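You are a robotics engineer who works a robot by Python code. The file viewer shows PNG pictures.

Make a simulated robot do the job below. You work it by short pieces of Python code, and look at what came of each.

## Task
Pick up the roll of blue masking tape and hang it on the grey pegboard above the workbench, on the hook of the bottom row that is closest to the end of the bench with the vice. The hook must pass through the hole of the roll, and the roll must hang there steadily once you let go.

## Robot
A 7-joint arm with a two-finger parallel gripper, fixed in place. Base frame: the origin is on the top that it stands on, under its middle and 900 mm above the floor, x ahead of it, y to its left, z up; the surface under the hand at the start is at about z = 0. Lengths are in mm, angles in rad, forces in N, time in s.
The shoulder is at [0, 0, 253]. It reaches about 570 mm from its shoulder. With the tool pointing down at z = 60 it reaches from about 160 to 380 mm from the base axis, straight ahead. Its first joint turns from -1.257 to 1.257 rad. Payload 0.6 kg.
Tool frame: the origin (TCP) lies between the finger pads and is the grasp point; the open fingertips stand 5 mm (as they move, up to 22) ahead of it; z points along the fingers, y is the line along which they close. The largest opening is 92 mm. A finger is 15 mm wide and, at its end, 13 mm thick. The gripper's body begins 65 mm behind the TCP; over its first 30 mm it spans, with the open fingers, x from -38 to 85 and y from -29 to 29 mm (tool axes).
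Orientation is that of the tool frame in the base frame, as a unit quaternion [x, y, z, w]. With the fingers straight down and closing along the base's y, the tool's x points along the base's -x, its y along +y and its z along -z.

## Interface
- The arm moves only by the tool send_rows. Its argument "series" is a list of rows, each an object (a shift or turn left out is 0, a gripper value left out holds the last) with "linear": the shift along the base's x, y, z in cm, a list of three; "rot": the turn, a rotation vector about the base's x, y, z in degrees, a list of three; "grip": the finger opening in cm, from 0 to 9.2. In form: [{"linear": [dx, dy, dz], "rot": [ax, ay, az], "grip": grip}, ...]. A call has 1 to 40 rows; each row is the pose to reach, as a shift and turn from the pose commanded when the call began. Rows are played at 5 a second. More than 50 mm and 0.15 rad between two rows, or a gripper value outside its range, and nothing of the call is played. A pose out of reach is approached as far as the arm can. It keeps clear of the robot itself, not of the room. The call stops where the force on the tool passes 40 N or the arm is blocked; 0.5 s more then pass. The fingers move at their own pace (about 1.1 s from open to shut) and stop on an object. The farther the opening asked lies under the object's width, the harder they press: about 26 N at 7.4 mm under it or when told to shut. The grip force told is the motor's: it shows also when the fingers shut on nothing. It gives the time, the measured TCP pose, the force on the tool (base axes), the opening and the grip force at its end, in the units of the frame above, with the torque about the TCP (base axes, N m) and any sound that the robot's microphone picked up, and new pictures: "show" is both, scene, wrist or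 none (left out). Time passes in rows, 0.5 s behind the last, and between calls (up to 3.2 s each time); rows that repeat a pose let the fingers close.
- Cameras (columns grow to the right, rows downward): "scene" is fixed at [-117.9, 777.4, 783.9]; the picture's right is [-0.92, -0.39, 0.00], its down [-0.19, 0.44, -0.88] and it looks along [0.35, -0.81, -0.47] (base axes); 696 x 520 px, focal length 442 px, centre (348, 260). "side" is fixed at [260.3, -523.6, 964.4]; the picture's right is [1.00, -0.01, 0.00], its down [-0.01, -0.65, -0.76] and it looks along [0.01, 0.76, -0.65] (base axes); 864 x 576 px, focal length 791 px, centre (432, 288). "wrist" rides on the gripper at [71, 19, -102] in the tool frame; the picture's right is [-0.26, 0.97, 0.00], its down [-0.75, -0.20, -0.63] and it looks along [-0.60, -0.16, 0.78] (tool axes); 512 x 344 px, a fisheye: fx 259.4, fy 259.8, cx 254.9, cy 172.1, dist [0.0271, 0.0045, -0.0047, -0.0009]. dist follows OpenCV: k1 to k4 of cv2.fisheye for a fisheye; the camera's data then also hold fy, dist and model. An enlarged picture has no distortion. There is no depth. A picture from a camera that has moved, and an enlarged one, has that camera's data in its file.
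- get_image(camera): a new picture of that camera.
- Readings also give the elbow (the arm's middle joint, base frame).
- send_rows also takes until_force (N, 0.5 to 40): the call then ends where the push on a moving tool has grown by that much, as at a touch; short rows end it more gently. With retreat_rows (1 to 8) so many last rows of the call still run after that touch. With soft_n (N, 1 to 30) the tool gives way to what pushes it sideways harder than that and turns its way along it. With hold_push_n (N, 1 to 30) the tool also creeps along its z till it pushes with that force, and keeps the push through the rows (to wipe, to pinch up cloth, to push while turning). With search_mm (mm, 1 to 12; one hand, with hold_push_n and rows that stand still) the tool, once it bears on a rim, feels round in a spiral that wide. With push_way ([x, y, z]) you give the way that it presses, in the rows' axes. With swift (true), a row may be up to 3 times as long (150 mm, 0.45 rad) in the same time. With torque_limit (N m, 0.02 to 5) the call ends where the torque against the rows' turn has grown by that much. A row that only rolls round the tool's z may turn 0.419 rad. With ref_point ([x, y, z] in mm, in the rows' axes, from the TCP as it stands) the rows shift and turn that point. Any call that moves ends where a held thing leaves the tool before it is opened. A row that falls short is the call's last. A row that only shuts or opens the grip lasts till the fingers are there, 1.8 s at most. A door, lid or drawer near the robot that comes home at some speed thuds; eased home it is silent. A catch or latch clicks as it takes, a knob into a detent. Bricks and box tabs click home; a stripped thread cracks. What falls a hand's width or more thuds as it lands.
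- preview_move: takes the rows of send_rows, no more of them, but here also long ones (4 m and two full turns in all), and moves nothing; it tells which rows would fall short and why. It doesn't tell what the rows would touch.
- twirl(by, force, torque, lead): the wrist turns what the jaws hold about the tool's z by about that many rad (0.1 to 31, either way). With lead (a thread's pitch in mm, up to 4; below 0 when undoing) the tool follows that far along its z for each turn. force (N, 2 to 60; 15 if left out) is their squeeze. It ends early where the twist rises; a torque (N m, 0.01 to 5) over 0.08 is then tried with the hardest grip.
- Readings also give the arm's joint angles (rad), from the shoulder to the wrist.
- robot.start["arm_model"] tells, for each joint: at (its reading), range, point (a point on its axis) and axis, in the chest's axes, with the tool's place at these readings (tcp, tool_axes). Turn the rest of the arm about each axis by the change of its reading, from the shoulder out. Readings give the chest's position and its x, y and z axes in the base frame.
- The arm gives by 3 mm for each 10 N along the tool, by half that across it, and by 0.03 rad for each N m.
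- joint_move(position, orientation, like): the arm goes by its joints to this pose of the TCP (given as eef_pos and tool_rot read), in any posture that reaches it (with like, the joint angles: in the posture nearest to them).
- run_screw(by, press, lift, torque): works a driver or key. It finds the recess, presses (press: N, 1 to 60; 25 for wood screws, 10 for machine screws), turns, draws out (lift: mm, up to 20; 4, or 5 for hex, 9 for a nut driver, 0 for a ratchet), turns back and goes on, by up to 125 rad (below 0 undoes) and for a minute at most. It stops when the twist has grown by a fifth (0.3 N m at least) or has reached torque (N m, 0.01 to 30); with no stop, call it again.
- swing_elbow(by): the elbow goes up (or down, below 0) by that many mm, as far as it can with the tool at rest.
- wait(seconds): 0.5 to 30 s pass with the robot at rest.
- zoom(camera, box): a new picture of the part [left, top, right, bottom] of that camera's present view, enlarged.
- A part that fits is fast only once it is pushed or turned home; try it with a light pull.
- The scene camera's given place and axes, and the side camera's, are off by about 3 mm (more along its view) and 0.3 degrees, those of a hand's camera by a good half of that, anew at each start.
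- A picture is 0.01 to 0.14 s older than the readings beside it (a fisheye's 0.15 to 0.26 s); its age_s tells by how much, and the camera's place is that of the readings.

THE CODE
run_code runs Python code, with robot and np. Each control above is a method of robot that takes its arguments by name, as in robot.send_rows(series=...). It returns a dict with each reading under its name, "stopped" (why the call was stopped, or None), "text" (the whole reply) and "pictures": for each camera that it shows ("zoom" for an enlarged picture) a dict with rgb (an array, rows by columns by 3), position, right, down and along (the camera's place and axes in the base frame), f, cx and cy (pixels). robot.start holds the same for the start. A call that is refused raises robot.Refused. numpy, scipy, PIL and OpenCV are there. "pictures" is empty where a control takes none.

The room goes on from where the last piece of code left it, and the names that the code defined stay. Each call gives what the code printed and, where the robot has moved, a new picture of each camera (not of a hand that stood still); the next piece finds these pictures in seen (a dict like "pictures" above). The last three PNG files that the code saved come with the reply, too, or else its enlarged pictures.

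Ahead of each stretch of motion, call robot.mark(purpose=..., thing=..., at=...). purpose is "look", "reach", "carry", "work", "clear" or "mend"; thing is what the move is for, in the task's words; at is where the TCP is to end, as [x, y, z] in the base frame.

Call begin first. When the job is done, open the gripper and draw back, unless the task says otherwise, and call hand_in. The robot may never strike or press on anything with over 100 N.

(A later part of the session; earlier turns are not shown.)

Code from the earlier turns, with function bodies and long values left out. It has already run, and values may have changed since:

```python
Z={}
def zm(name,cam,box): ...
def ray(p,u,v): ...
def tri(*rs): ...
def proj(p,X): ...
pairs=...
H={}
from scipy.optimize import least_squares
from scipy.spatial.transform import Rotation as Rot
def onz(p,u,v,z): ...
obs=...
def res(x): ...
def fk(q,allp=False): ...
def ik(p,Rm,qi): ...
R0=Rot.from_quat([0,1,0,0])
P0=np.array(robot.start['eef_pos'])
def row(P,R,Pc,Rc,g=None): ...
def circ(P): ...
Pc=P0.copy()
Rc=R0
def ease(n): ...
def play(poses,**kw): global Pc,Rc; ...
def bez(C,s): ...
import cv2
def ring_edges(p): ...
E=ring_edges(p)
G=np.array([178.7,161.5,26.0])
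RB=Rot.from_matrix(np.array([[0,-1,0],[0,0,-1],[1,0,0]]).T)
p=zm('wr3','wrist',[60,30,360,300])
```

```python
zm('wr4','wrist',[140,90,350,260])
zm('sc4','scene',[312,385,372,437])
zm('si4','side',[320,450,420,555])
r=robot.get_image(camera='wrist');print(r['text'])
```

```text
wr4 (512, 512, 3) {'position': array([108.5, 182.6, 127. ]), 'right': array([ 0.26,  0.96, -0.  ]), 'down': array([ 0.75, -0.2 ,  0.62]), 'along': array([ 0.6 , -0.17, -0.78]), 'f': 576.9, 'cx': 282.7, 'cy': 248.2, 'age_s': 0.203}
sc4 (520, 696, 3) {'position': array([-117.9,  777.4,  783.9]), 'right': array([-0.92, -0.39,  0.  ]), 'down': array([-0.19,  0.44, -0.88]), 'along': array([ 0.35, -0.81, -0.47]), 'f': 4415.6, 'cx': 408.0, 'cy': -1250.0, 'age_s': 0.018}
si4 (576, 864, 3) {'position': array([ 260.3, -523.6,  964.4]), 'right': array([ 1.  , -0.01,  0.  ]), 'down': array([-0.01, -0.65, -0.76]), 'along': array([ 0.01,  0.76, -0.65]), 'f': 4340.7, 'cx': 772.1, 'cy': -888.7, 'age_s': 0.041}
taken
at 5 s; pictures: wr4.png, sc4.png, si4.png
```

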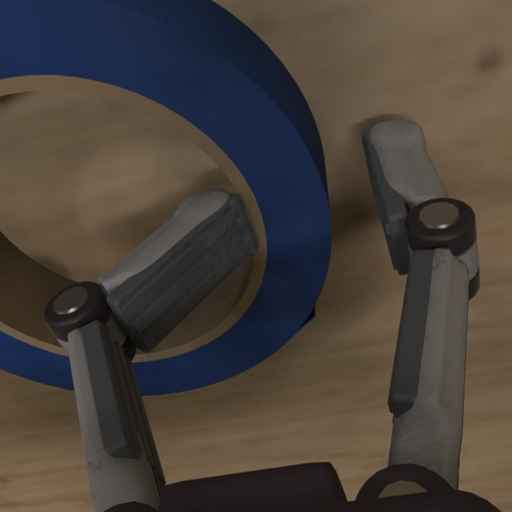

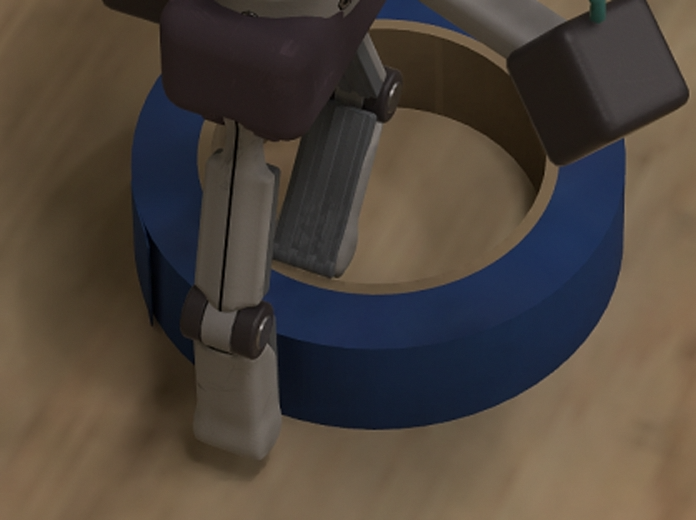

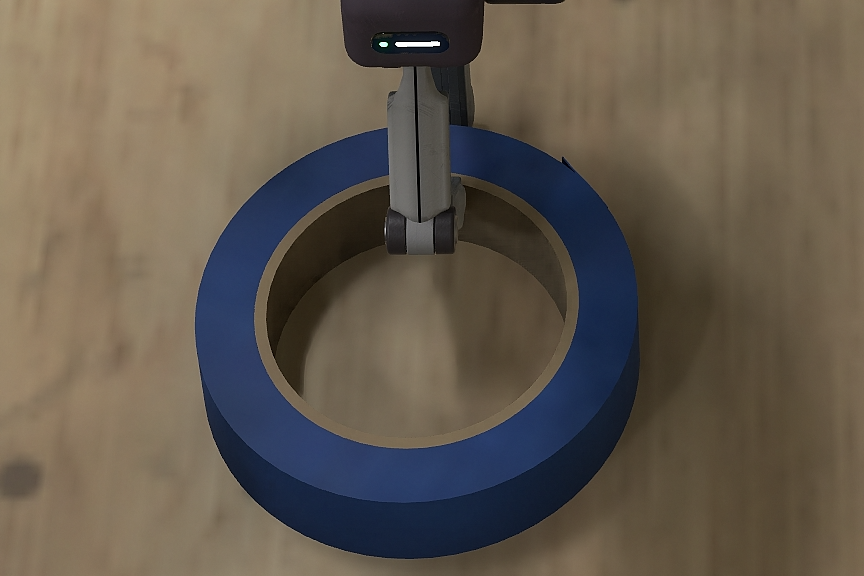

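```python
def onx(p,u,v,x):
    o,d=ray(p,u,v);return o+d*(x-o[0])/d[0]
w=Z['wr4']
for n,uv,x in [('inner tip near',(236,195),172),('inner tip far',(258,245),186.5),('inner pad top near',(107,297),172),('inner pad top far',(145,351),186.5),('inner knuckle',(70,300),169),('outer knuckle',(439,214),169),('outer tip near',(363,130),172),('outer pad top far',(402,273),186.5)]:
    print(n,onx(w,*uv,x))
def fitring(p,z):
    E=ring_edges(p)
    P=np.array([onz(p,*uv,z) for uv in E])
    def f(x):
        d=np.hypot(P[:,0]-x[0],P[:,1]-x[1]);a=d-x[2];b=d-x[3]
        return np.where(abs(a)<abs(b),a,b)
    s=least_squares(f,[*P.mean(0)[:2],56,41],loss='cauchy',f_scale=0.5);return s.x,np.median(abs(s.fun))
for z in (24,26):print(z,fitring(Z['wr3'],z),fitring(Z['si4'],z),fitring(Z['si2'],z),fitring(Z['si_tape'],z))
zm('wr5','wrist',[195,120,275,200])
zm('sc5','scene',[328,395,350,415])
```

```text
inner tip near [172.   154.47  22.92]
inner tip far [186.5  155.04  22.76]
inner pad top near [172.   130.77  48.23]
inner pad top far [186.5  132.4   49.61]
inner knuckle [169.   125.46  50.62]
outer knuckle [169.   192.83  48.2 ]
outer tip near [172.   183.75   7.77]
outer pad top far [186.5  185.28  41.56]
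24 (array([176.  , 118.4 ,  54.83,  40.68]), np.float64(0.18929553898028928)) (array([177.  , 118.75,  55.77,  41.06]), np.float64(0.20270308866370002)) (array([177.13,  99.03,  55.81,  41.03]), np.float64(0.1416989941003095)) (array([186.96, 185.77,  55.75,  41.02]), np.float64(0.1359405327368961))
26 (array([174.69, 119.65,  53.77,  39.89]), np.float64(0.18528554336223735)) (array([177.18, 117.39,  55.65,  40.97]), np.float64(0.20245198602822612)) (array([177.3 ,  97.7 ,  55.69,  40.94]), np.float64(0.14152114713223085)) (array([187.11, 184.26,  55.63,  40.93]), np.float64(0.13568252974944528))
wr5 (512, 512, 3) {'position': array([108.5, 182.6, 127. ]), 'right': array([ 0.26,  0.96, -0.  ]), 'down': array([ 0.75, -0.2 ,  0.62]), 'along': array([ 0.6 , -0.17, -0.78]), 'f': 1618.6, 'cx': 384.8, 'cy': 334.3, 'age_s': 0.203}
sc5 (520, 696, 3) {'position': array([-117.9,  777.4,  783.9]), 'right': array([-0.92, -0.39,  0.  ]), 'down': array([-0.19,  0.44, -0.88]), 'along': array([ 0.35, -0.81, -0.47]), 'f': 7065.0, 'cx': 492.0, 'cy': -2060.0, 'age_s': 0.018}
at 5 s; pictures: wr5.png, sc5.png
```

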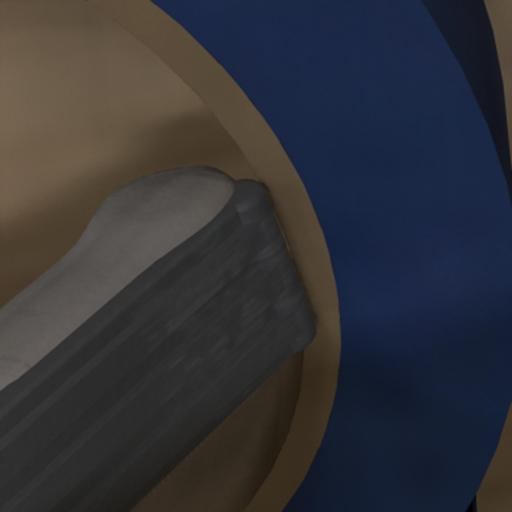

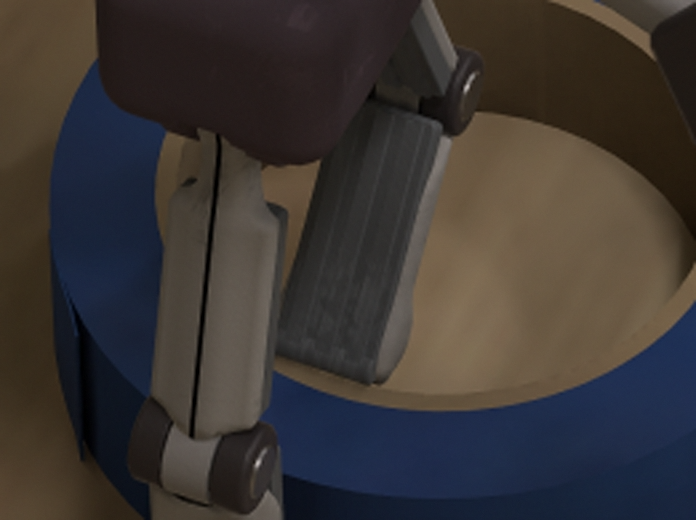

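```python
G1=np.array([177.0,161.5,27.0])
robot.mark(purpose='mend',thing='roll of blue masking tape',at=G1.tolist())
r=play([(Pc+(G1-Pc)*s,R0,g) for s,g in ((0.4,5.7),(0.8,6.5),(1,6.8))])
zm('wr6','wrist',[60,30,360,300])
zm('sc6','scene',[312,385,372,437])
zm('si6','side',[320,450,420,560])
for z in (22,24):print(z,fitring(Z['wr6'],z),fitring(Z['si6'],z))
```

```text
time_s: 6.1
eef_pos: [178.3, 162.2, 26.9]
tool_rot: [0.001, 1.0, -0.001, 0.0]
contact_force: [-0.1, -0.1, 0.2]
wrist_torque: [-0.01, 0.01, 0.0]
gripper_width: 68.3
grip_force: 0.1
joint angles: [-0.602, 0.757, 0.194, 1.988, 0.147, 0.403, 0.688]
elbow: [117.5, 86.2, 377.8]
joints allow a turn about the tool's z of: [2.443, -3.84]
chest position: [-0.1, -0.0, 253.5]
chest axes: [[1.0, 0.0, 0.0], [0.0, 1.0, 0.0], [0.0, 0.0, 1.0]]
wr6 (512, 512, 3) {'position': array([107.8, 182. , 129.2]), 'right': array([ 0.26,  0.96, -0.  ]), 'down': array([ 0.75, -0.2 ,  0.62]), 'along': array([ 0.6 , -0.17, -0.78]), 'f': 338.7, 'cx': 351.4, 'cy': 271.6, 'age_s': 0.198}
sc6 (520, 696, 3) {'position': array([-117.9,  777.4,  783.9]), 'right': array([-0.92, -0.39,  0.  ]), 'down': array([-0.19,  0.44, -0.88]), 'along': array([ 0.35, -0.81, -0.47]), 'f': 4415.6, 'cx': 408.0, 'cy': -1250.0, 'age_s': 0.047}
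si6 (576, 864, 3) {'position': array([ 260.3, -523.6,  964.4]), 'right': array([ 1.  , -0.01,  0.  ]), 'down': array([-0.01, -0.65, -0.76]), 'along': array([ 0.01,  0.76, -0.65]), 'f': 4143.4, 'cx': 756.7, 'cy': -848.3, 'age_s': 0.036}
22 (array([180.17, 109.69,  58.36,  43.31]), np.float64(0.2059021576580946)) (array([178.39,  99.33,  55.26,  27.02]), np.float64(4.3555460740291))
24 (array([178.82, 111.04,  57.27,  42.5 ]), np.float64(0.2014586139819663)) (array([176.75, 113.13,  55.77,  41.06]), np.float64(0.18629617441101232))
at 6 s; pictures: scene, wrist, side, wr6.png, sc6.png, si6.png
```

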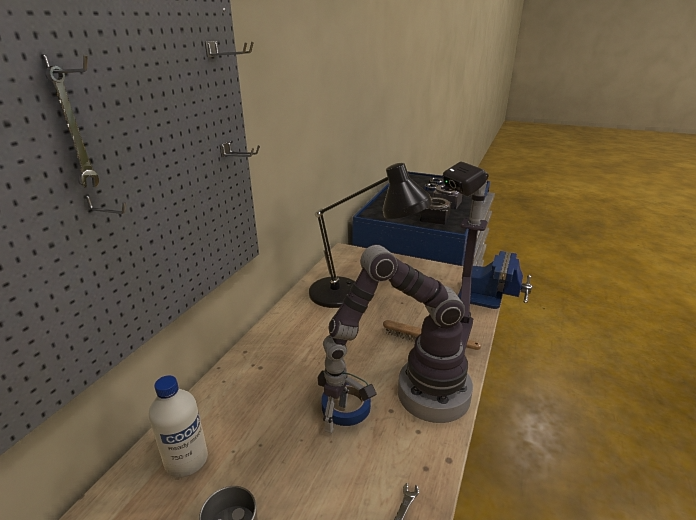

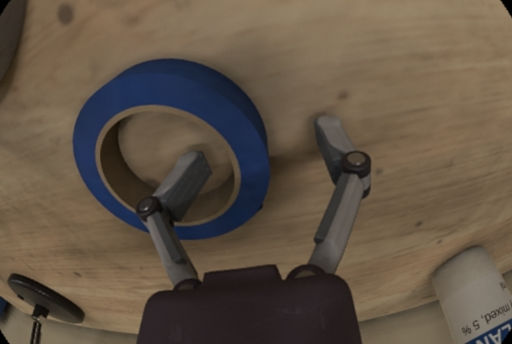

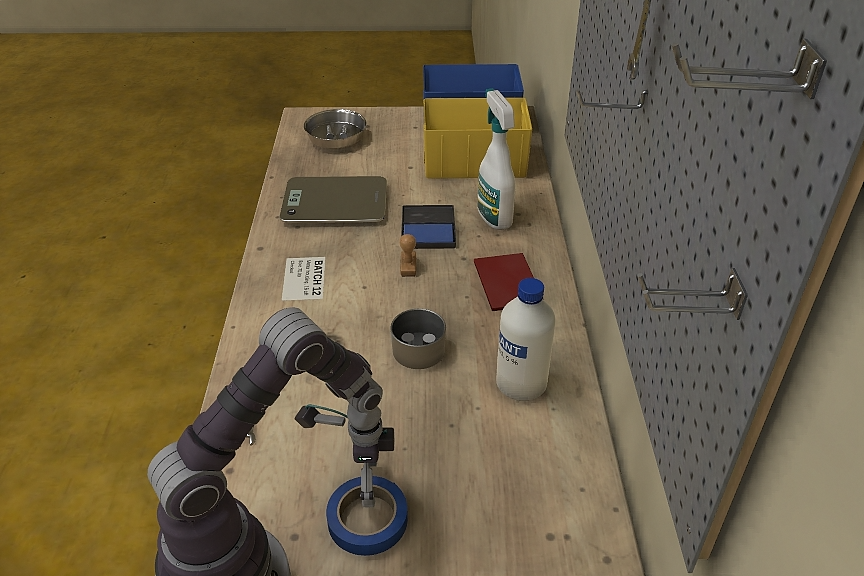

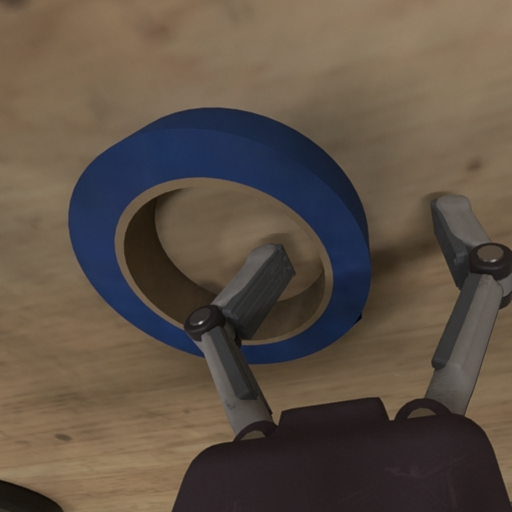

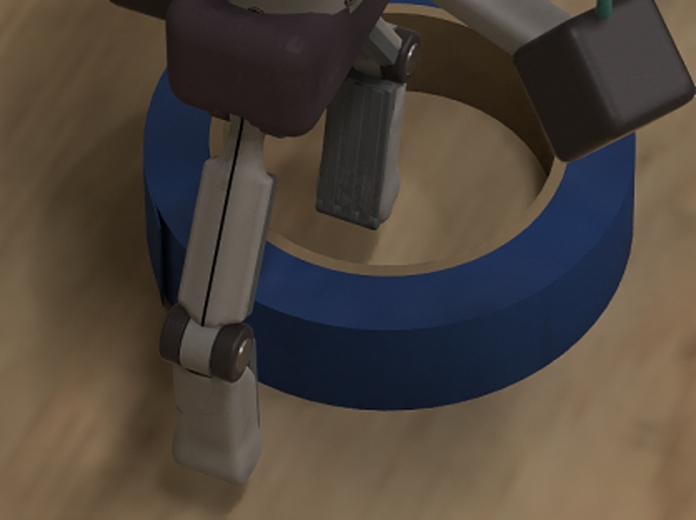

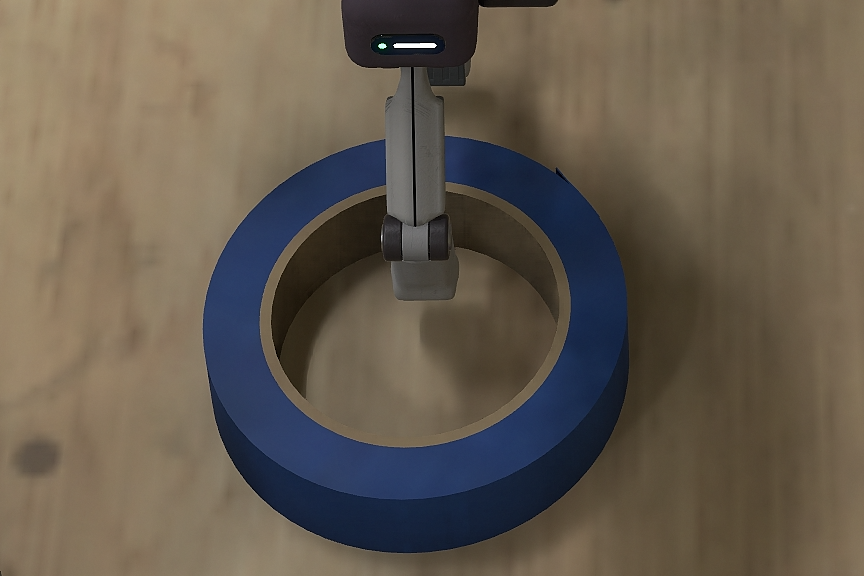

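```python
G2=np.array([176.2,160.0,25.7])
robot.mark(purpose='reach',thing='roll of blue masking tape',at=G2.tolist())
r=play([(Pc+(G2-Pc)*s,R0,g) for s,g in ((0.5,5.5),(1,4.0),(1,0.6))])
zm('wr7','wrist',[60,30,360,300])
zm('sc7','scene',[312,385,372,437])
zm('si7','side',[320,450,420,560])
for z in (24,25):print(z,fitring(Z['wr7'],z),fitring(Z['si7'],z))
```

```text
time_s: 7.6
eef_pos: [177.2, 160.1, 27.1]
tool_rot: [0.001, 1.0, -0.002, 0.0]
contact_force: [-0.1, 0.3, 0.2]
wrist_torque: [-0.01, 0.0, 0.01]
gripper_width: 17.2
grip_force: 22.8
joint angles: [-0.599, 0.759, 0.192, 1.995, 0.145, 0.396, 0.686]
elbow: [121.5, 86.8, 377.2]
joints allow a turn about the tool's z of: [2.443, -3.84]
chest position: [-0.1, -0.0, 253.5]
chest axes: [[1.0, 0.0, 0.0], [0.0, 1.0, 0.0], [0.0, 0.0, 1.0]]
wr7 (512, 512, 3) {'position': array([107.2, 180.1, 127.4]), 'right': array([ 0.26,  0.96, -0.  ]), 'down': array([ 0.75, -0.2 ,  0.63]), 'along': array([ 0.6 , -0.17, -0.78]), 'f': 338.7, 'cx': 351.4, 'cy': 271.6, 'age_s': 0.208}
sc7 (520, 696, 3) {'position': array([-117.9,  777.4,  783.9]), 'right': array([-0.92, -0.39,  0.  ]), 'down': array([-0.19,  0.44, -0.88]), 'along': array([ 0.35, -0.81, -0.47]), 'f': 4415.6, 'cx': 408.0, 'cy': -1250.0, 'age_s': 0.023}
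si7 (576, 864, 3) {'position': array([ 260.3, -523.6,  964.4]), 'right': array([ 1.  , -0.01,  0.  ]), 'down': array([-0.01, -0.65, -0.76]), 'along': array([ 0.01,  0.76, -0.65]), 'f': 4143.4, 'cx': 756.7, 'cy': -848.3, 'age_s': 0.046}
24 (array([176.8 , 112.32,  56.54,  42.06]), np.float64(0.18831171729044627)) (array([175.5 , 113.25,  55.77,  41.07]), np.float64(0.19855362390766373))
25 (array([176.13, 112.97,  56.  ,  41.66]), np.float64(0.1870070949484237)) (array([175.59, 112.57,  55.71,  41.02]), np.float64(0.1984238813836896))
at 8 s; pictures: scene, wrist, side, wr7.png, sc7.png, si7.png
```

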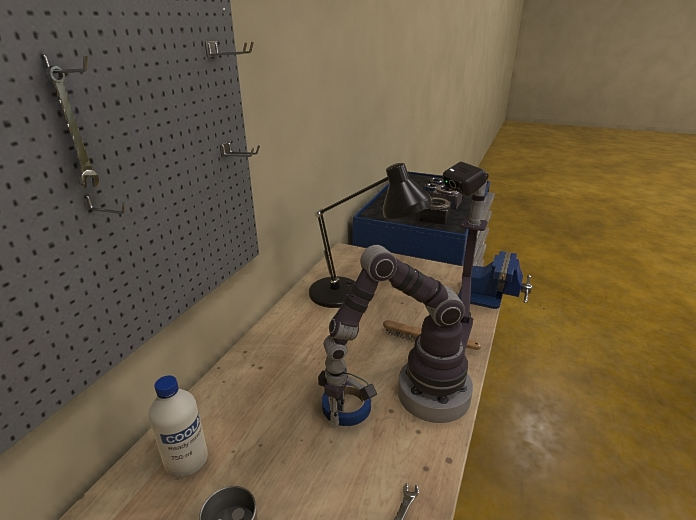

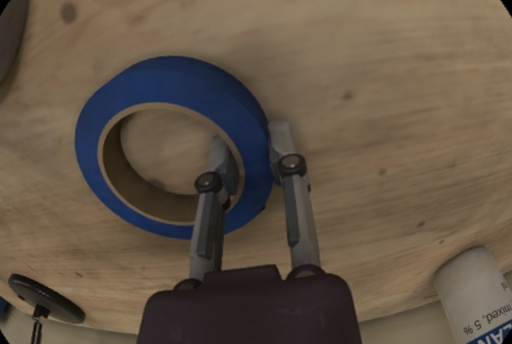

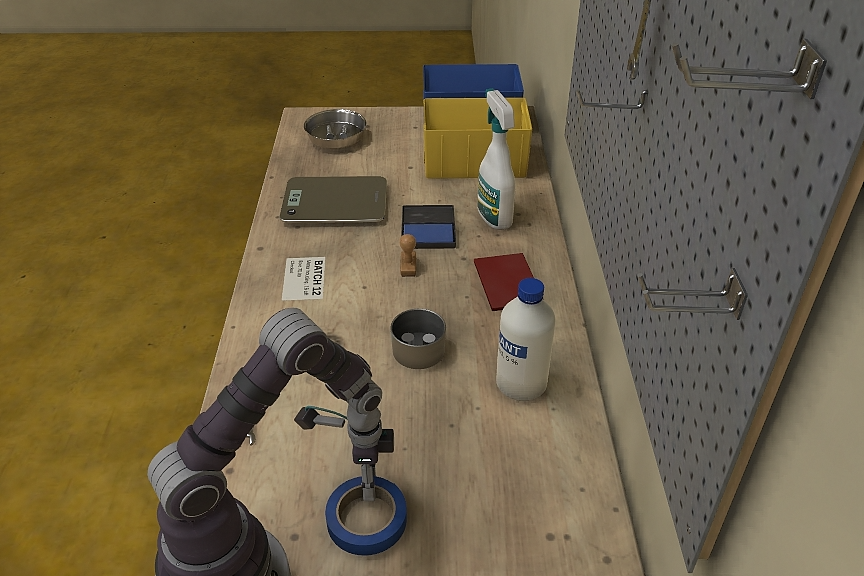

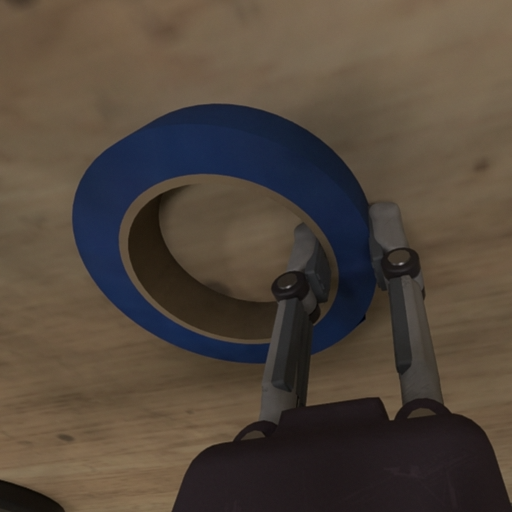

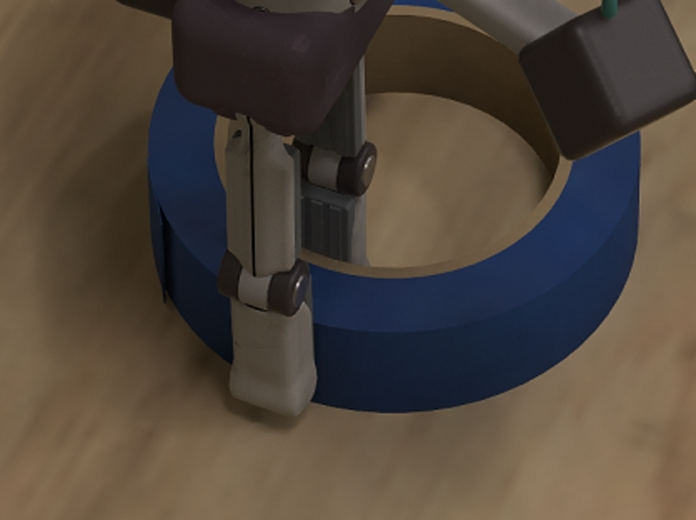

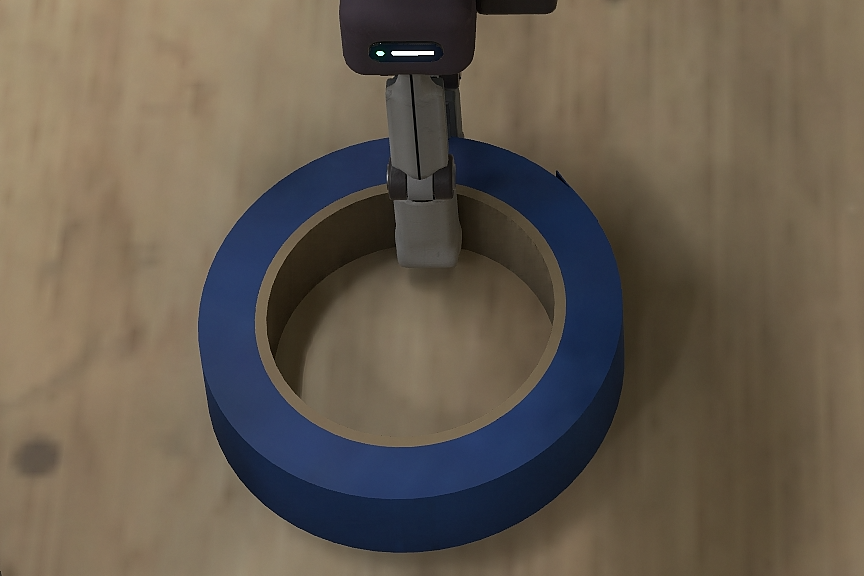

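```python
# correct the scene camera by a small turn, from the roll's first place, the base and the hook's points
def cor(p,w):
    q=dict(p);R=Rot.from_rotvec(w)
    for k in ('right','down','along'):q[k]=R.apply(p[k])
    return q
def f(w):
    r=[]
    p=cor(Z['sc_tape'],w)
    r+=list(np.mean([onz(p,*uv,24.5) for uv in obs['sc_tape']['ot']],0)[:2]-[187.5,186.3])
    r+=list(0.5*circ(np.array([onz(cor(Z['sc_base'],w),*uv,0) for uv in [(97,322),(130,372),(200,430),(280,464),(370,476),(450,463),(520,425),(552,380)]]))[0][:2])
    r+=list(w*200)
    return r
wsc=least_squares(f,np.zeros(3),diff_step=None,x_scale=1e-3).x;print(np.degrees(wsc),np.array(f(wsc)))
for k,(a,b) in pairs.items():
    H[k],e=tri(ray(cor(Z['sc_hook'],wsc),*a),ray(Z['si_hook'],*b)); print(k,H[k],e)
PRE=np.array([385,-16,474.])
rv=(RB*R0.inv()).as_rotvec()
N=28
poses=[]
for s in ease(N):
    u=np.clip((s-0.06)/0.94,0,1); u=u**1.25
    poses.append((bez([Pc,Pc+[0,0,150],[300,10,400],PRE],s),Rot.from_rotvec(rv*u)*R0,None))
q=np.array(r['joint angles']);pp,RR=Pc,Rc
for P,R,_ in poses:
    q,e=ik(P,R.as_matrix(),q);cam=P+R.apply([85,22,-110])
    print(P,q,round(e,1),'step',round(np.linalg.norm(P-pp)),round((R*RR.inv()).magnitude(),3),'cam',cam,proj(seen['side'],cam));pp,RR=P,R
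print(robot.preview_move(series=[row(P,R,Pc,Rc) for P,R,_ in poses])['text'])
```

```text
[ 0.59 -0.17 -0.01] [-0.37  0.19  0.52 -0.94  2.05 -0.59 -0.05]
tip+y [441.38  -7.43 539.5 ] [0.11, 0.11]
tip-y [441.35 -29.31 539.31] [0.24, 0.24]
bend+y [450.03  -7.66 521.49] [0.34, 0.34]
bend-y [450.02 -29.75 521.47] [0.44, 0.44]
root+y [518.01  -7.86 517.81] [0.77, 0.77]
root-y [518.12 -29.87 517.73] [0.85, 0.85]
plate top +y [521.18  -1.12 540.83] [0.36, 0.36]
plate top -y [521.17 -36.12 540.77] [0.21, 0.21]
plate bot +y [522.61  -3.15 512.22] [0.49, 0.49]
[176.2  160.    27.12] [-0.69  0.74  0.07  2.01  0.05  0.39  0.72] 0.0 step 1 0.0 cam [ 91.2  182.   137.12] [301.97 417.59]
[176.26 159.93  31.38] [-0.72  0.72  0.02  2.02  0.02  0.4   0.73] 0.0 step 4 0.0 cam [ 91.26 181.93 141.38] [301.67 415.55]
[176.49 159.65  38.5 ] [-0.73  0.69  0.01  2.02  0.01  0.43  0.73] 0.0 step 7 0.0 cam [ 91.49 181.65 148.5 ] [301.25 412.23]
[177.09 158.93  48.5 ] [-0.73  0.64  0.    2.03  0.    0.47  0.73] 0.0 step 10 0.0 cam [ 92.09 180.93 158.5 ] [300.84 407.69]
[178.31 157.48  61.4 ] [-0.74  0.59 -0.    2.04  0.01  0.52  0.72] 0.0 step 13 0.014 cam [ 92.28 179.67 170.56] [299.9  402.36]
[180.41 155.    77.15] [-0.76  0.52 -0.    2.04  0.05  0.58  0.7 ] 0.0 step 16 0.039 cam [ 91.46 177.65 183.85] [298.   396.76]
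[183.65 151.21  95.68] [-0.78  0.45 -0.    2.04  0.11  0.65  0.65] 0.0 step 19 0.054 cam [ 90.74 174.29 198.84] [295.87 390.92]
[188.28 145.88 116.82] [-0.81  0.37 -0.01  2.03  0.19  0.73  0.58] 0.0 step 22 0.068 cam [ 90.52 169.18 215.35] [293.77 385.14]
[194.45 138.87 140.32] [-0.85  0.3  -0.01  2.    0.3   0.81  0.47] 0.0 step 25 0.081 cam [ 91.16 161.94 233.1 ] [291.98 379.75]
[202.27 130.16 165.84] [-0.89  0.23 -0.01  1.97  0.45  0.89  0.31] 0.0 step 28 0.093 cam [ 92.99 152.32 251.72] [290.76 375.09]
[211.74 119.83 192.95] [-0.92  0.18 -0.01  1.92  0.65  0.94  0.1 ] 0.0 step 31 0.103 cam [ 96.29 140.17 270.84] [290.4  371.47]
[222.77 108.09 221.12] [-0.96  0.15 -0.01  1.85  0.86  0.95 -0.15] 0.0 step 32 0.113 cam [101.3  125.49 290.05] [291.2  369.17]
[235.19  95.27 249.79] [-0.97  0.13 -0.01  1.78  1.06  0.92 -0.41] 0.0 step 34 0.121 cam [108.18 108.47 308.98] [293.44 368.4 ]
[248.72  81.75 278.35] [-0.97  0.1  -0.01  1.71  1.2   0.86 -0.65] 0.0 step 34 0.127 cam [116.98  89.42 327.28] [297.4  369.28]
[263.06  67.99 306.19] [-0.94  0.07 -0.01  1.66  1.27  0.78 -0.85] 0.0 step 34 0.131 cam [127.69  68.86 344.69] [303.29 371.8 ]
[277.83  54.44 332.75] [-0.9   0.03 -0.01  1.63  1.27  0.69 -1.01] 0.0 step 33 0.133 cam [140.13  47.38 360.99] [311.24 375.85]
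[292.66  41.54 357.53] [-0.84 -0.02 -0.01  1.62  1.21  0.6  -1.14] 0.0 step 32 0.133 cam [154.05  25.66 376.04] [321.29 381.2 ]
[307.18  29.67 380.13] [-0.76 -0.07 -0.02  1.62  1.11  0.51 -1.23] 0.0 step 29 0.131 cam [169.06   4.4  389.74] [333.28 387.48]
[321.04  19.11 400.25] [-0.67 -0.11 -0.03  1.64  0.96  0.44 -1.3 ] 0.0 step 27 0.126 cam [184.7  -15.75 402.04] [346.93 394.31]
[333.95  10.04 417.73] [-0.56 -0.14 -0.04  1.65  0.79  0.37 -1.36] 0.0 step 24 0.12 cam [200.44 -34.24 412.93] [361.76 401.23]
[345.67   2.54 432.52] [-0.43 -0.15 -0.05  1.66  0.6   0.3  -1.41] 0.0 step 20 0.111 cam [215.76 -50.66 422.42] [377.16 407.84]
[356.01  -3.42 444.71] [-0.31 -0.15 -0.05  1.66  0.42  0.24 -1.44] 0.0 step 17 0.1 cam [230.12 -64.74 430.51] [392.42 413.81]
[364.85  -7.96 454.44] [-0.19 -0.14 -0.05  1.65  0.26  0.18 -1.48] 0.0 step 14 0.088 cam [243.06 -76.38 437.24] [406.8  418.92]
[372.11 -11.26 461.93] [-0.09 -0.11 -0.04  1.63  0.13  0.13 -1.51] 0.0 step 11 0.074 cam [254.16 -85.6  442.65] [419.61 423.04]
[377.76 -13.52 467.42] [-0.01 -0.09 -0.03  1.62  0.02  0.09 -1.53] 0.0 step 8 0.059 cam [263.11 -92.51 446.78] [430.21 426.15]
[381.79 -14.96 471.15] [ 0.05 -0.07 -0.02  1.6  -0.05  0.06 -1.55] 0.0 step 6 0.043 cam [269.66 -97.29 449.7 ] [438.13 428.29]
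[384.2  -15.75 473.3 ] [ 0.08 -0.06 -0.01  1.59 -0.09  0.04 -1.56] 0.0 step 3 0.026 cam [ 273.66 -100.08  451.43] [443.02 429.53]
[385. -16. 474.] [ 0.1  -0.05 -0.01  1.59 -0.1   0.04 -1.57] 0.0 step 1 0.009 cam [ 275. -101.  452.] [444.67 429.94]
every row is in reach
at 8 s; pictures: scene, wrist, side
```

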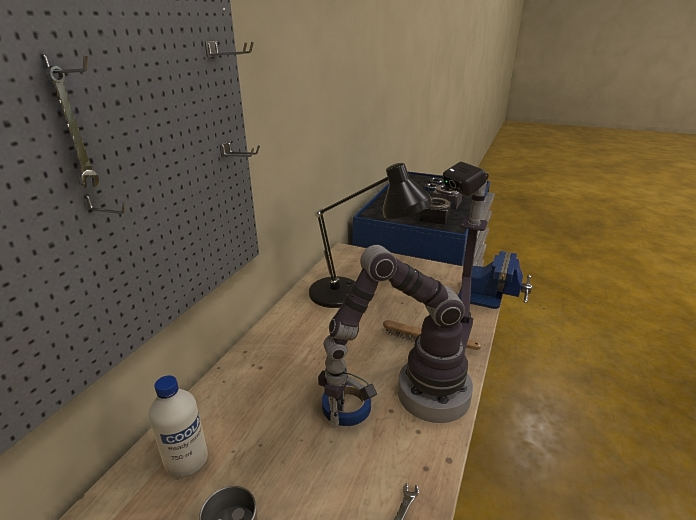

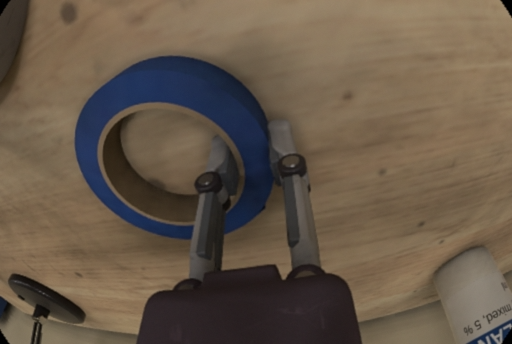

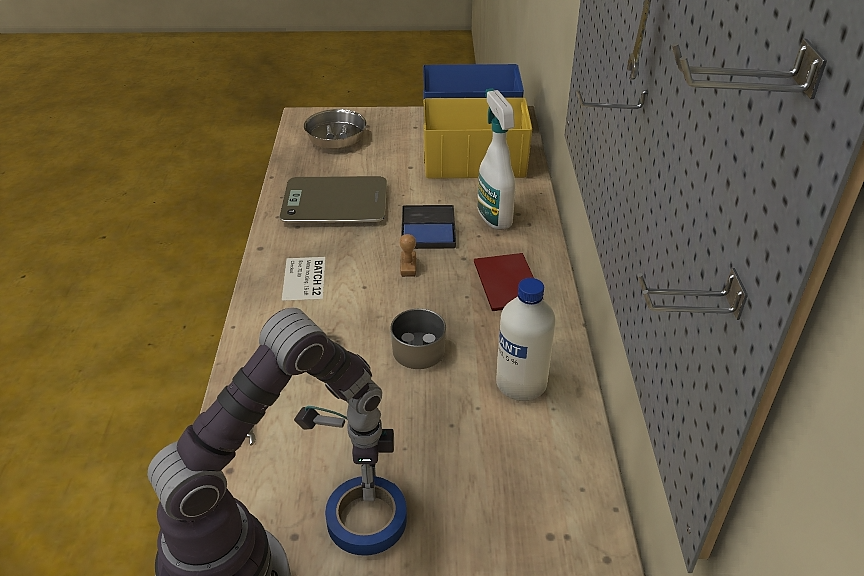

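```python
PRE=np.array([388,-17,475.])
qa=ik(Pc,R0.as_matrix(),np.array([-.73,.74,0,2,0,.4,.73]))[0]
qb=ik(Pc+[0,0,130],R0.as_matrix(),qa)[0]
qd=ik(PRE,RB.as_matrix(),q)[0]
qc=np.array([0.0,-0.15,0,1.68,-0.05,0.3,-1.2])
N=28
poses=[];pp,RR=Pc,Rc
for s in ease(N):
    qq=bez([qa,qb,qc,qd],s);P,Rm=fk(qq);R=Rot.from_matrix(Rm);poses.append((P,R,None))
    front=max((P+R.apply([56*np.cos(a),-47+56*np.sin(a),25]))[0] for a in np.linspace(0,6.28,24))
    print(P,qq,'step',round(np.linalg.norm(P-pp)),round((R*RR.inv()).magnitude(),3),'front',round(front),'cam',P+R.apply([85,22,-110]));pp,RR=P,R
poses[-1]=(PRE,RB,None)
```

```text
[176.45 160.22  26.87] [-0.74  0.74  0.    2.01  0.    0.39  0.74] step 1 0.0 front 232 cam [ 91.44 182.21 136.87]
[177.27 160.86  30.38] [-0.74  0.73  0.    2.01  0.    0.4   0.74] step 4 0.001 front 233 cam [ 92.21 182.77 140.35]
[178.89 161.91  36.21] [-0.74  0.71  0.    2.    0.    0.43  0.73] step 6 0.003 front 235 cam [ 93.59 183.44 146.07]
[181.66 163.32  44.34] [-0.73  0.68  0.    2.    0.    0.46  0.72] step 9 0.009 front 238 cam [ 95.73 183.87 153.9 ]
[186.01 164.99  54.74] [-0.72  0.64  0.    1.99 -0.    0.49  0.7 ] step 11 0.017 front 243 cam [ 98.83 183.58 163.65]
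[192.39 166.74  67.37] [-0.71  0.59  0.    1.98 -0.    0.53  0.67] step 14 0.03 front 251 cam [103.07 182.01 175.06]
[201.22 168.28  82.22] [-0.69  0.54  0.    1.97 -0.    0.56  0.62] step 17 0.046 front 262 cam [108.65 178.57 187.74]
[212.8  169.18  99.31] [-0.67  0.48  0.    1.95 -0.    0.59  0.55] step 21 0.064 front 277 cam [115.8  172.69 201.23]
[227.26 168.87 118.71] [-0.63  0.42  0.    1.93 -0.01  0.6   0.46] step 24 0.085 front 295 cam [124.69 163.91 214.96]
[244.44 166.68 140.52] [-0.59  0.36  0.    1.91 -0.01  0.61  0.35] step 28 0.107 front 316 cam [135.53 151.93 228.44]
[263.85 161.9  164.82] [-0.54  0.3   0.    1.88 -0.01  0.6   0.22] step 31 0.128 front 341 cam [148.47 136.68 241.38]
[284.61 153.96 191.57] [-0.48  0.24  0.    1.86 -0.02  0.59  0.07] step 35 0.148 front 366 cam [163.56 118.32 253.91]
[305.56 142.55 220.55] [-0.42  0.18  0.    1.83 -0.03  0.56 -0.1 ] step 38 0.165 front 390 cam [180.54  97.19 266.61]
[325.36 127.8  251.25] [-0.36  0.13 -0.    1.8  -0.03  0.52 -0.28] step 39 0.179 front 411 cam [198.7   73.81 280.41]
[342.8  110.34 282.86] [-0.29  0.08 -0.    1.77 -0.04  0.48 -0.46] step 40 0.187 front 428 cam [216.87  48.92 296.19]
[357.    91.21 314.37] [-0.22  0.04 -0.    1.74 -0.05  0.43 -0.63] step 40 0.19 front 438 cam [233.6   23.52 314.37]
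[367.62  71.64 344.63] [-0.16  0.01 -0.    1.71 -0.05  0.37 -0.8 ] step 38 0.187 front 442 cam [247.62  -1.22 334.6 ]
[374.86  52.89 372.59] [-0.11 -0.02 -0.    1.69 -0.06  0.32 -0.96] step 34 0.178 front 441 cam [258.21 -24.08 355.88]
[379.33  35.95 397.4 ] [-0.05 -0.04 -0.    1.66 -0.07  0.27 -1.1 ] step 30 0.163 front 438 cam [265.38 -44.06 376.81]
[381.85  21.45 418.49] [-0.01 -0.05 -0.    1.64 -0.08  0.22 -1.22] step 26 0.143 front 432 cam [269.75 -60.64 396.04]
[383.24   9.66 435.65] [ 0.02 -0.05 -0.    1.62 -0.08  0.18 -1.32] step 21 0.121 front 427 cam [272.2  -73.7  412.58]
[384.12   0.54 449.  ] [ 0.05 -0.05 -0.    1.6  -0.09  0.14 -1.39] step 16 0.098 front 422 cam [273.62 -83.53 425.94]
[384.89  -6.17 458.87] [ 0.07 -0.05 -0.    1.59 -0.09  0.11 -1.46] step 12 0.076 front 418 cam [274.63 -90.62 436.06]
[385.71 -10.84 465.79] [ 0.09 -0.05 -0.    1.58 -0.1   0.08 -1.5 ] step 8 0.056 front 416 cam [275.54 -95.5  443.27]
[386.54 -13.9  470.34] [ 0.09 -0.04 -0.    1.57 -0.1   0.07 -1.53] step 6 0.039 front 414 cam [276.44 -98.7  448.07]
[387.29 -15.74 473.11] [ 0.1  -0.04 -0.    1.57 -0.11  0.05 -1.55] step 3 0.025 front 413 cam [ 277.24 -100.65  450.99]
[387.81 -16.7  474.55] [ 0.1  -0.04 -0.    1.56 -0.11  0.05 -1.56] step 2 0.014 front 413 cam [ 277.8  -101.68  452.53]
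[388. -17. 475.] [ 0.11 -0.03 -0.    1.56 -0.11  0.04 -1.57] step 1 0.004 front 413 cam [ 278. -102.  453.]
at 8 s; pictures: none, as the robot has not moved
```

```python
qc=np.array([0.0,-0.28,0,1.80,-0.05,0.45,-1.1])
S=np.linspace(0,1,400);F=[fk(bez([qa,qb,qc,qd],s)) for s in S]
d=[0]+[max(np.linalg.norm(b[0]-a[0])/40,Rot.from_matrix(b[1]@a[1].T).magnitude()/0.11) for a,b in zip(F,F[1:])]
L=np.cumsum(d);N=28
v=np.minimum(1,np.minimum((np.arange(N)+0.7)/6,(N-np.arange(N)-0.3)/6));c=np.cumsum(v)/v.sum()
poses=[];pp,RR=Pc,Rc;mx=[]
for s in np.interp(c*L[-1],L,S):
    P,Rm=fk(bez([qa,qb,qc,qd],s));R=Rot.from_matrix(Rm);poses.append((P,R,None))
    mx.append((np.linalg.norm(P-pp),(R*RR.inv()).magnitude(),max((P+R.apply([56*np.cos(a),-47+56*np.sin(a),25]))[0] for a in np.linspace(0,6.28,24))));pp,RR=P,R
poses[-1]=(PRE,RB,None)
mx=np.max(mx,0);print(mx)
assert mx[0]<48 and mx[1]<0.145 and mx[2]<425
robot.mark(purpose='carry',thing='roll of blue masking tape, to the bottom-row hook nearest the vice',at=[470,-18,439])
r=play(poses)
zm('wr8','wrist',[60,30,360,300])
zm('sc8','scene',[210,110,330,200])
zm('si8','side',[540,225,765,375])
```

```text
[ 30.48   0.11 430.01]
Traceback (most recent call last):
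  File "code15", line 13, in <module>
    assert mx[0]<48 and mx[1]<0.145 and mx[2]<425
           ^^^^^^^^^^^^^^^^^^^^^^^^^^^^^^^^^^^^^^
AssertionError
at 8 s; pictures: none, as the robot has not moved
```

```python
hp=np.vstack([np.linspace(H[a+s],H[b+s],12) for s in('+y','-y') for a,b in(('tip','bend'),('bend','root'))])
rp=np.array([[rr*np.cos(a),-47+rr*np.sin(a),25] for a in np.linspace(0,6.28,48) for rr in(38,47,56)])
dm=[np.linalg.norm((P+R.apply(rp))[:,None]-hp[None],axis=2).min() for P,R,_ in poses];print(np.round(dm))
assert min(dm)>25
robot.mark(purpose='carry',thing='roll of blue masking tape, to the bottom-row hook nearest the vice',at=[470,-18,439])
r=play(poses)
zm('wr8','wrist',[60,30,360,300])
zm('sc8','scene',[210,110,330,200])
zm('si8','side',[540,225,765,375])
```

```text
[570. 560. 542. 517. 486. 454. 422. 390. 359. 328. 297. 266. 236. 207.
 177. 149. 122.  96.  72.  50.  33.  26.  24.  27.  29.  31.  32.  33.]
Traceback (most recent call last):
  File "code16", line 5, in <module>
    assert min(dm)>25
           ^^^^^^^^^^
AssertionError
at 8 s; pictures: none, as the robot has not moved
```

```python
qc=np.array([0.0,-0.36,0,1.85,-0.05,0.45,-1.1])
F=[fk(bez([qa,qb,qc,qd],s)) for s in S]
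d=[0]+[max(np.linalg.norm(b[0]-a[0])/40,Rot.from_matrix(b[1]@a[1].T).magnitude()/0.11) for a,b in zip(F,F[1:])]
L=np.cumsum(d)
poses=[]
for s in np.interp(c*L[-1],L,S):
    P,Rm=fk(bez([qa,qb,qc,qd],s));poses.append((P,Rot.from_matrix(Rm),None))
poses[-1]=(PRE,RB,None)
dm=[np.linalg.norm((P+R.apply(rp))[:,None]-hp[None],axis=2).min() for P,R,_ in poses];print(np.round(dm))
assert min(dm)>25
robot.mark(purpose='carry',thing='roll of blue masking tape, to the bottom-row hook nearest the vice',at=PRE.tolist())
r=play(poses)
zm('wr8','wrist',[60,30,360,300])
zm('sc8','scene',[210,110,330,200])
zm('si8','side',[540,225,765,375])
```

```text
[570. 559. 542. 517. 486. 453. 420. 388. 357. 326. 295. 264. 233. 204.
 175. 147. 120.  94.  70.  50.  37.  30.  28.  31.  32.  32.  33.  33.]
time_s: 13.7
eef_pos: [388.3, -16.3, 475.0]
tool_rot: [-0.499, 0.5, -0.5, 0.5]
contact_force: [-0.1, -0.3, -1.0]
wrist_torque: [0.01, 0.05, 0.03]
gripper_width: 16.6
grip_force: 22.7
joint angles: [-0.086, -0.031, -0.187, 1.559, -0.101, 0.04, -1.571]
elbow: [13.1, -2.6, 442.1]
joints allow a turn about the tool's z of: [4.538, -1.396]
chest position: [-0.1, -0.0, 253.5]
chest axes: [[1.0, 0.0, 0.0], [0.0, 1.0, 0.0], [0.0, 0.0, 1.0]]
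wr8 (512, 512, 3) {'position': array([287.8, -89.1, 454.3]), 'right': array([ 0.  ,  0.26, -0.96]), 'down': array([-0.62,  0.75,  0.21]), 'along': array([0.78, 0.6 , 0.17]), 'f': 338.7, 'cx': 351.4, 'cy': 271.6, 'age_s': 0.216}
sc8 (520, 696, 3) {'position': array([-117.9,  777.4,  783.9]), 'right': array([-0.92, -0.39,  0.  ]), 'down': array([-0.19,  0.44, -0.88]), 'along': array([ 0.35, -0.81, -0.47]), 'f': 2551.3, 'cx': 798.7, 'cy': 866.7, 'age_s': 0.031}
si8 (576, 864, 3) {'position': array([ 260.3, -523.6,  964.4]), 'right': array([ 1.  , -0.01,  0.  ]), 'down': array([-0.01, -0.65, -0.76]), 'along': array([ 0.01,  0.76, -0.65]), 'f': 3038.5, 'cx': -414.7, 'cy': 241.9, 'age_s': 0.02}
at 14 s; pictures: scene, wrist, side, wr8.png, sc8.png, si8.png
```

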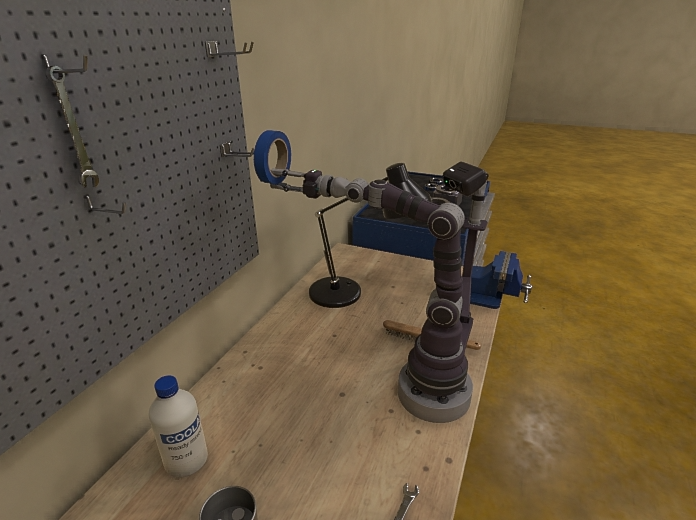

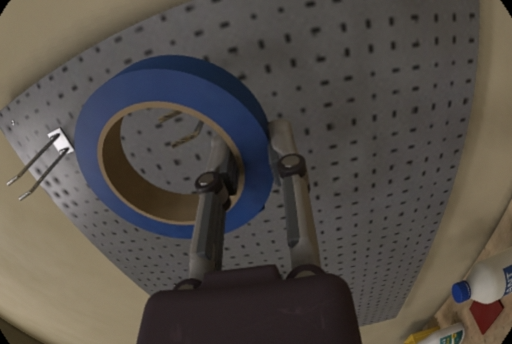

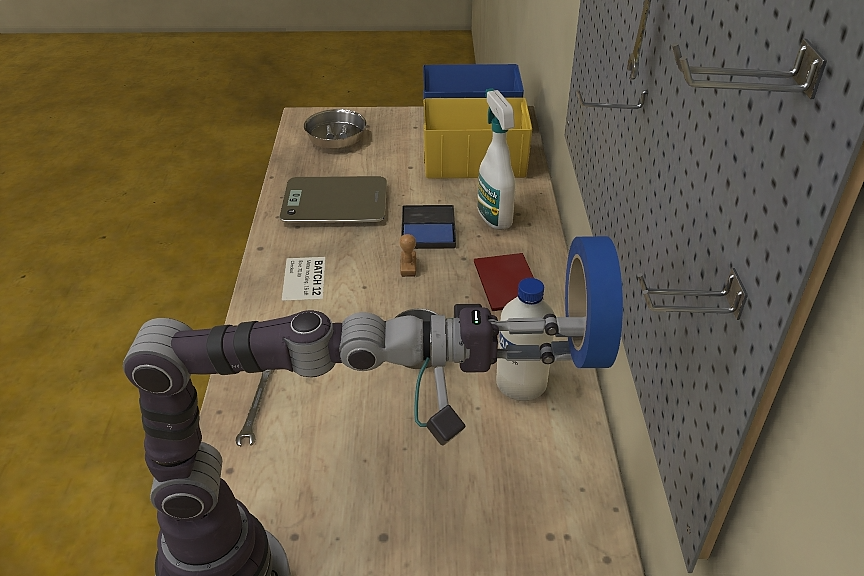

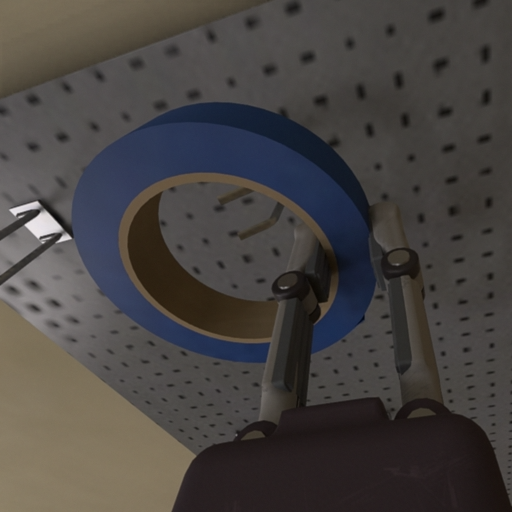

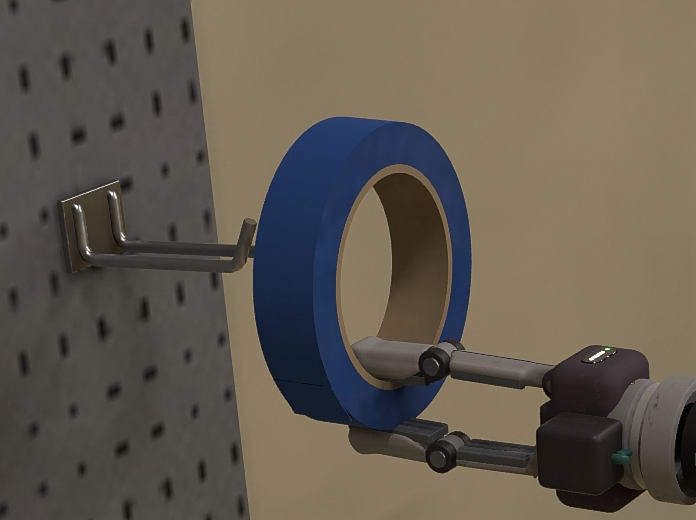

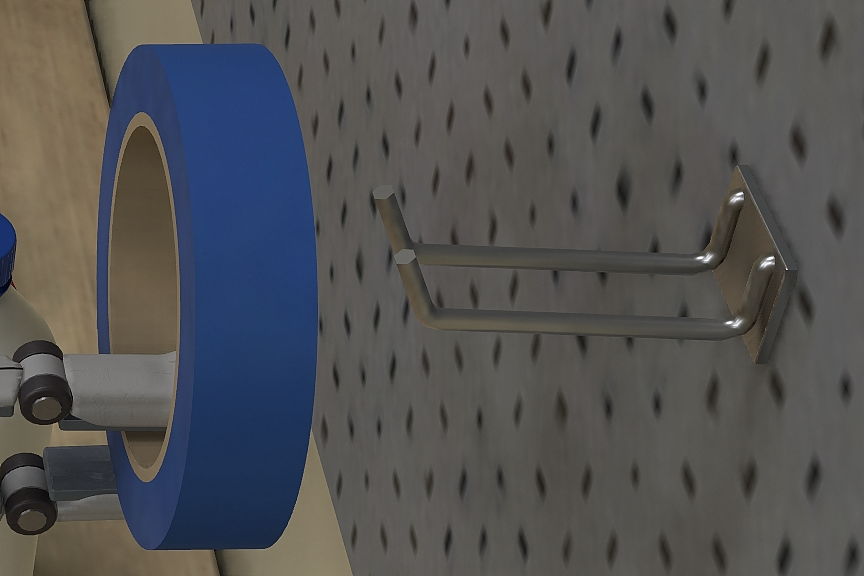

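```python
sc=cor(Z['sc8'],wsc);si=Z['si8'];w=Z['wr8']
print('tip+y',tri(ray(w,240,236),ray(si,383,191),ray(sc,250,221)),tri(ray(w,240,236),ray(si,383,191)))
print('tip-y',tri(ray(w,220,202),ray(si,405,256)))
ob=[(sc,[(400,173),(341,290),(448,262),(388,381)]),(si,[(142,125),(109,290),(175,300),(147,469)]),(w,[(205,182),(128,245),(255,330),(290,207),(165,307)])]
def f(x):
    return [np.hypot(*(onx(p,*uv,x[0])[1:]-x[1:]))-38 for p,L in ob for uv in L]
s=least_squares(f,[389,-18,522]);print(s.x,np.array(s.fun))
```

```text
tip+y (array([441.97,  -8.44, 539.28]), [1.2, 1.22, 0.1]) (array([441.95,  -8.49, 539.35]), [1.21, 1.21])
tip-y (array([441.85, -29.95, 539.29]), [0.76, 0.76])
[388.27 -21.63 519.24] [ 0.47  0.97 -1.84 -0.89  1.74  1.55 -0.89 -1.71 -0.19 -0.14 -6.75  0.02
 -1.2 ]
at 14 s; pictures: none, as the robot has not moved
```

```python
IN=np.array([470,-17,445.])
pts=np.vstack([np.linspace(Pc,[452,-17,475],40),[bez([[452,-17,475],[470,-17,475],[470,-17,457]],s) for s in np.linspace(0,1,20)[1:]],np.linspace([470,-17,457],IN,10)[1:]])
Lp=np.r_[0,np.cumsum(np.linalg.norm(np.diff(pts,axis=0),axis=1))]
poses=[(np.array([np.interp(s*Lp[-1],Lp,pts[:,k]) for k in range(3)]),RB,None) for s in ease(12)]
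robot.mark(purpose='carry',thing='roll of blue masking tape, onto the bottom-row hook nearest the vice',at=[470,-17,439])
r=play(poses)
zm('wr9','wrist',[60,30,360,300])
zm('sc9','scene',[205,125,295,200])
zm('si9','side',[610,245,790,400])
```

```text
time_s: 16.6
eef_pos: [472.3, -16.3, 446.4]
tool_rot: [-0.499, 0.499, -0.499, 0.502]
contact_force: [0.0, -0.6, -1.1]
wrist_torque: [0.02, -0.01, -0.02]
gripper_width: 16.6
grip_force: 22.9
joint angles: [-0.044, 0.426, -0.194, 1.121, -0.133, 0.017, -1.487]
elbow: [99.7, 0.7, 414.8]
joints allow a turn about the tool's z of: [6.283, -3.316]
chest position: [-0.1, -0.0, 253.5]
chest axes: [[1.0, 0.0, 0.0], [0.0, 1.0, 0.0], [0.0, 0.0, 1.0]]
wr9 (512, 512, 3) {'position': array([369.8, -87.1, 425.4]), 'right': array([ 0.  ,  0.26, -0.96]), 'down': array([-0.63,  0.75,  0.2 ]), 'along': array([0.78, 0.6 , 0.17]), 'f': 338.7, 'cx': 351.4, 'cy': 271.6, 'age_s': 0.203}
sc9 (520, 696, 3) {'position': array([-117.9,  777.4,  783.9]), 'right': array([-0.92, -0.39,  0.  ]), 'down': array([-0.19,  0.44, -0.88]), 'along': array([ 0.35, -0.81, -0.47]), 'f': 3061.5, 'cx': 1027.5, 'cy': 936.0, 'age_s': 0.018}
si9 (576, 864, 3) {'position': array([ 260.3, -523.6,  964.4]), 'right': array([ 1.  , -0.01,  0.  ]), 'down': array([-0.01, -0.65, -0.76]), 'along': array([ 0.01,  0.76, -0.65]), 'f': 2940.5, 'cx': -563.9, 'cy': 159.8, 'age_s': 0.041}
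at 17 s; pictures: scene, wrist, side, wr9.png, sc9.png, si9.png
```

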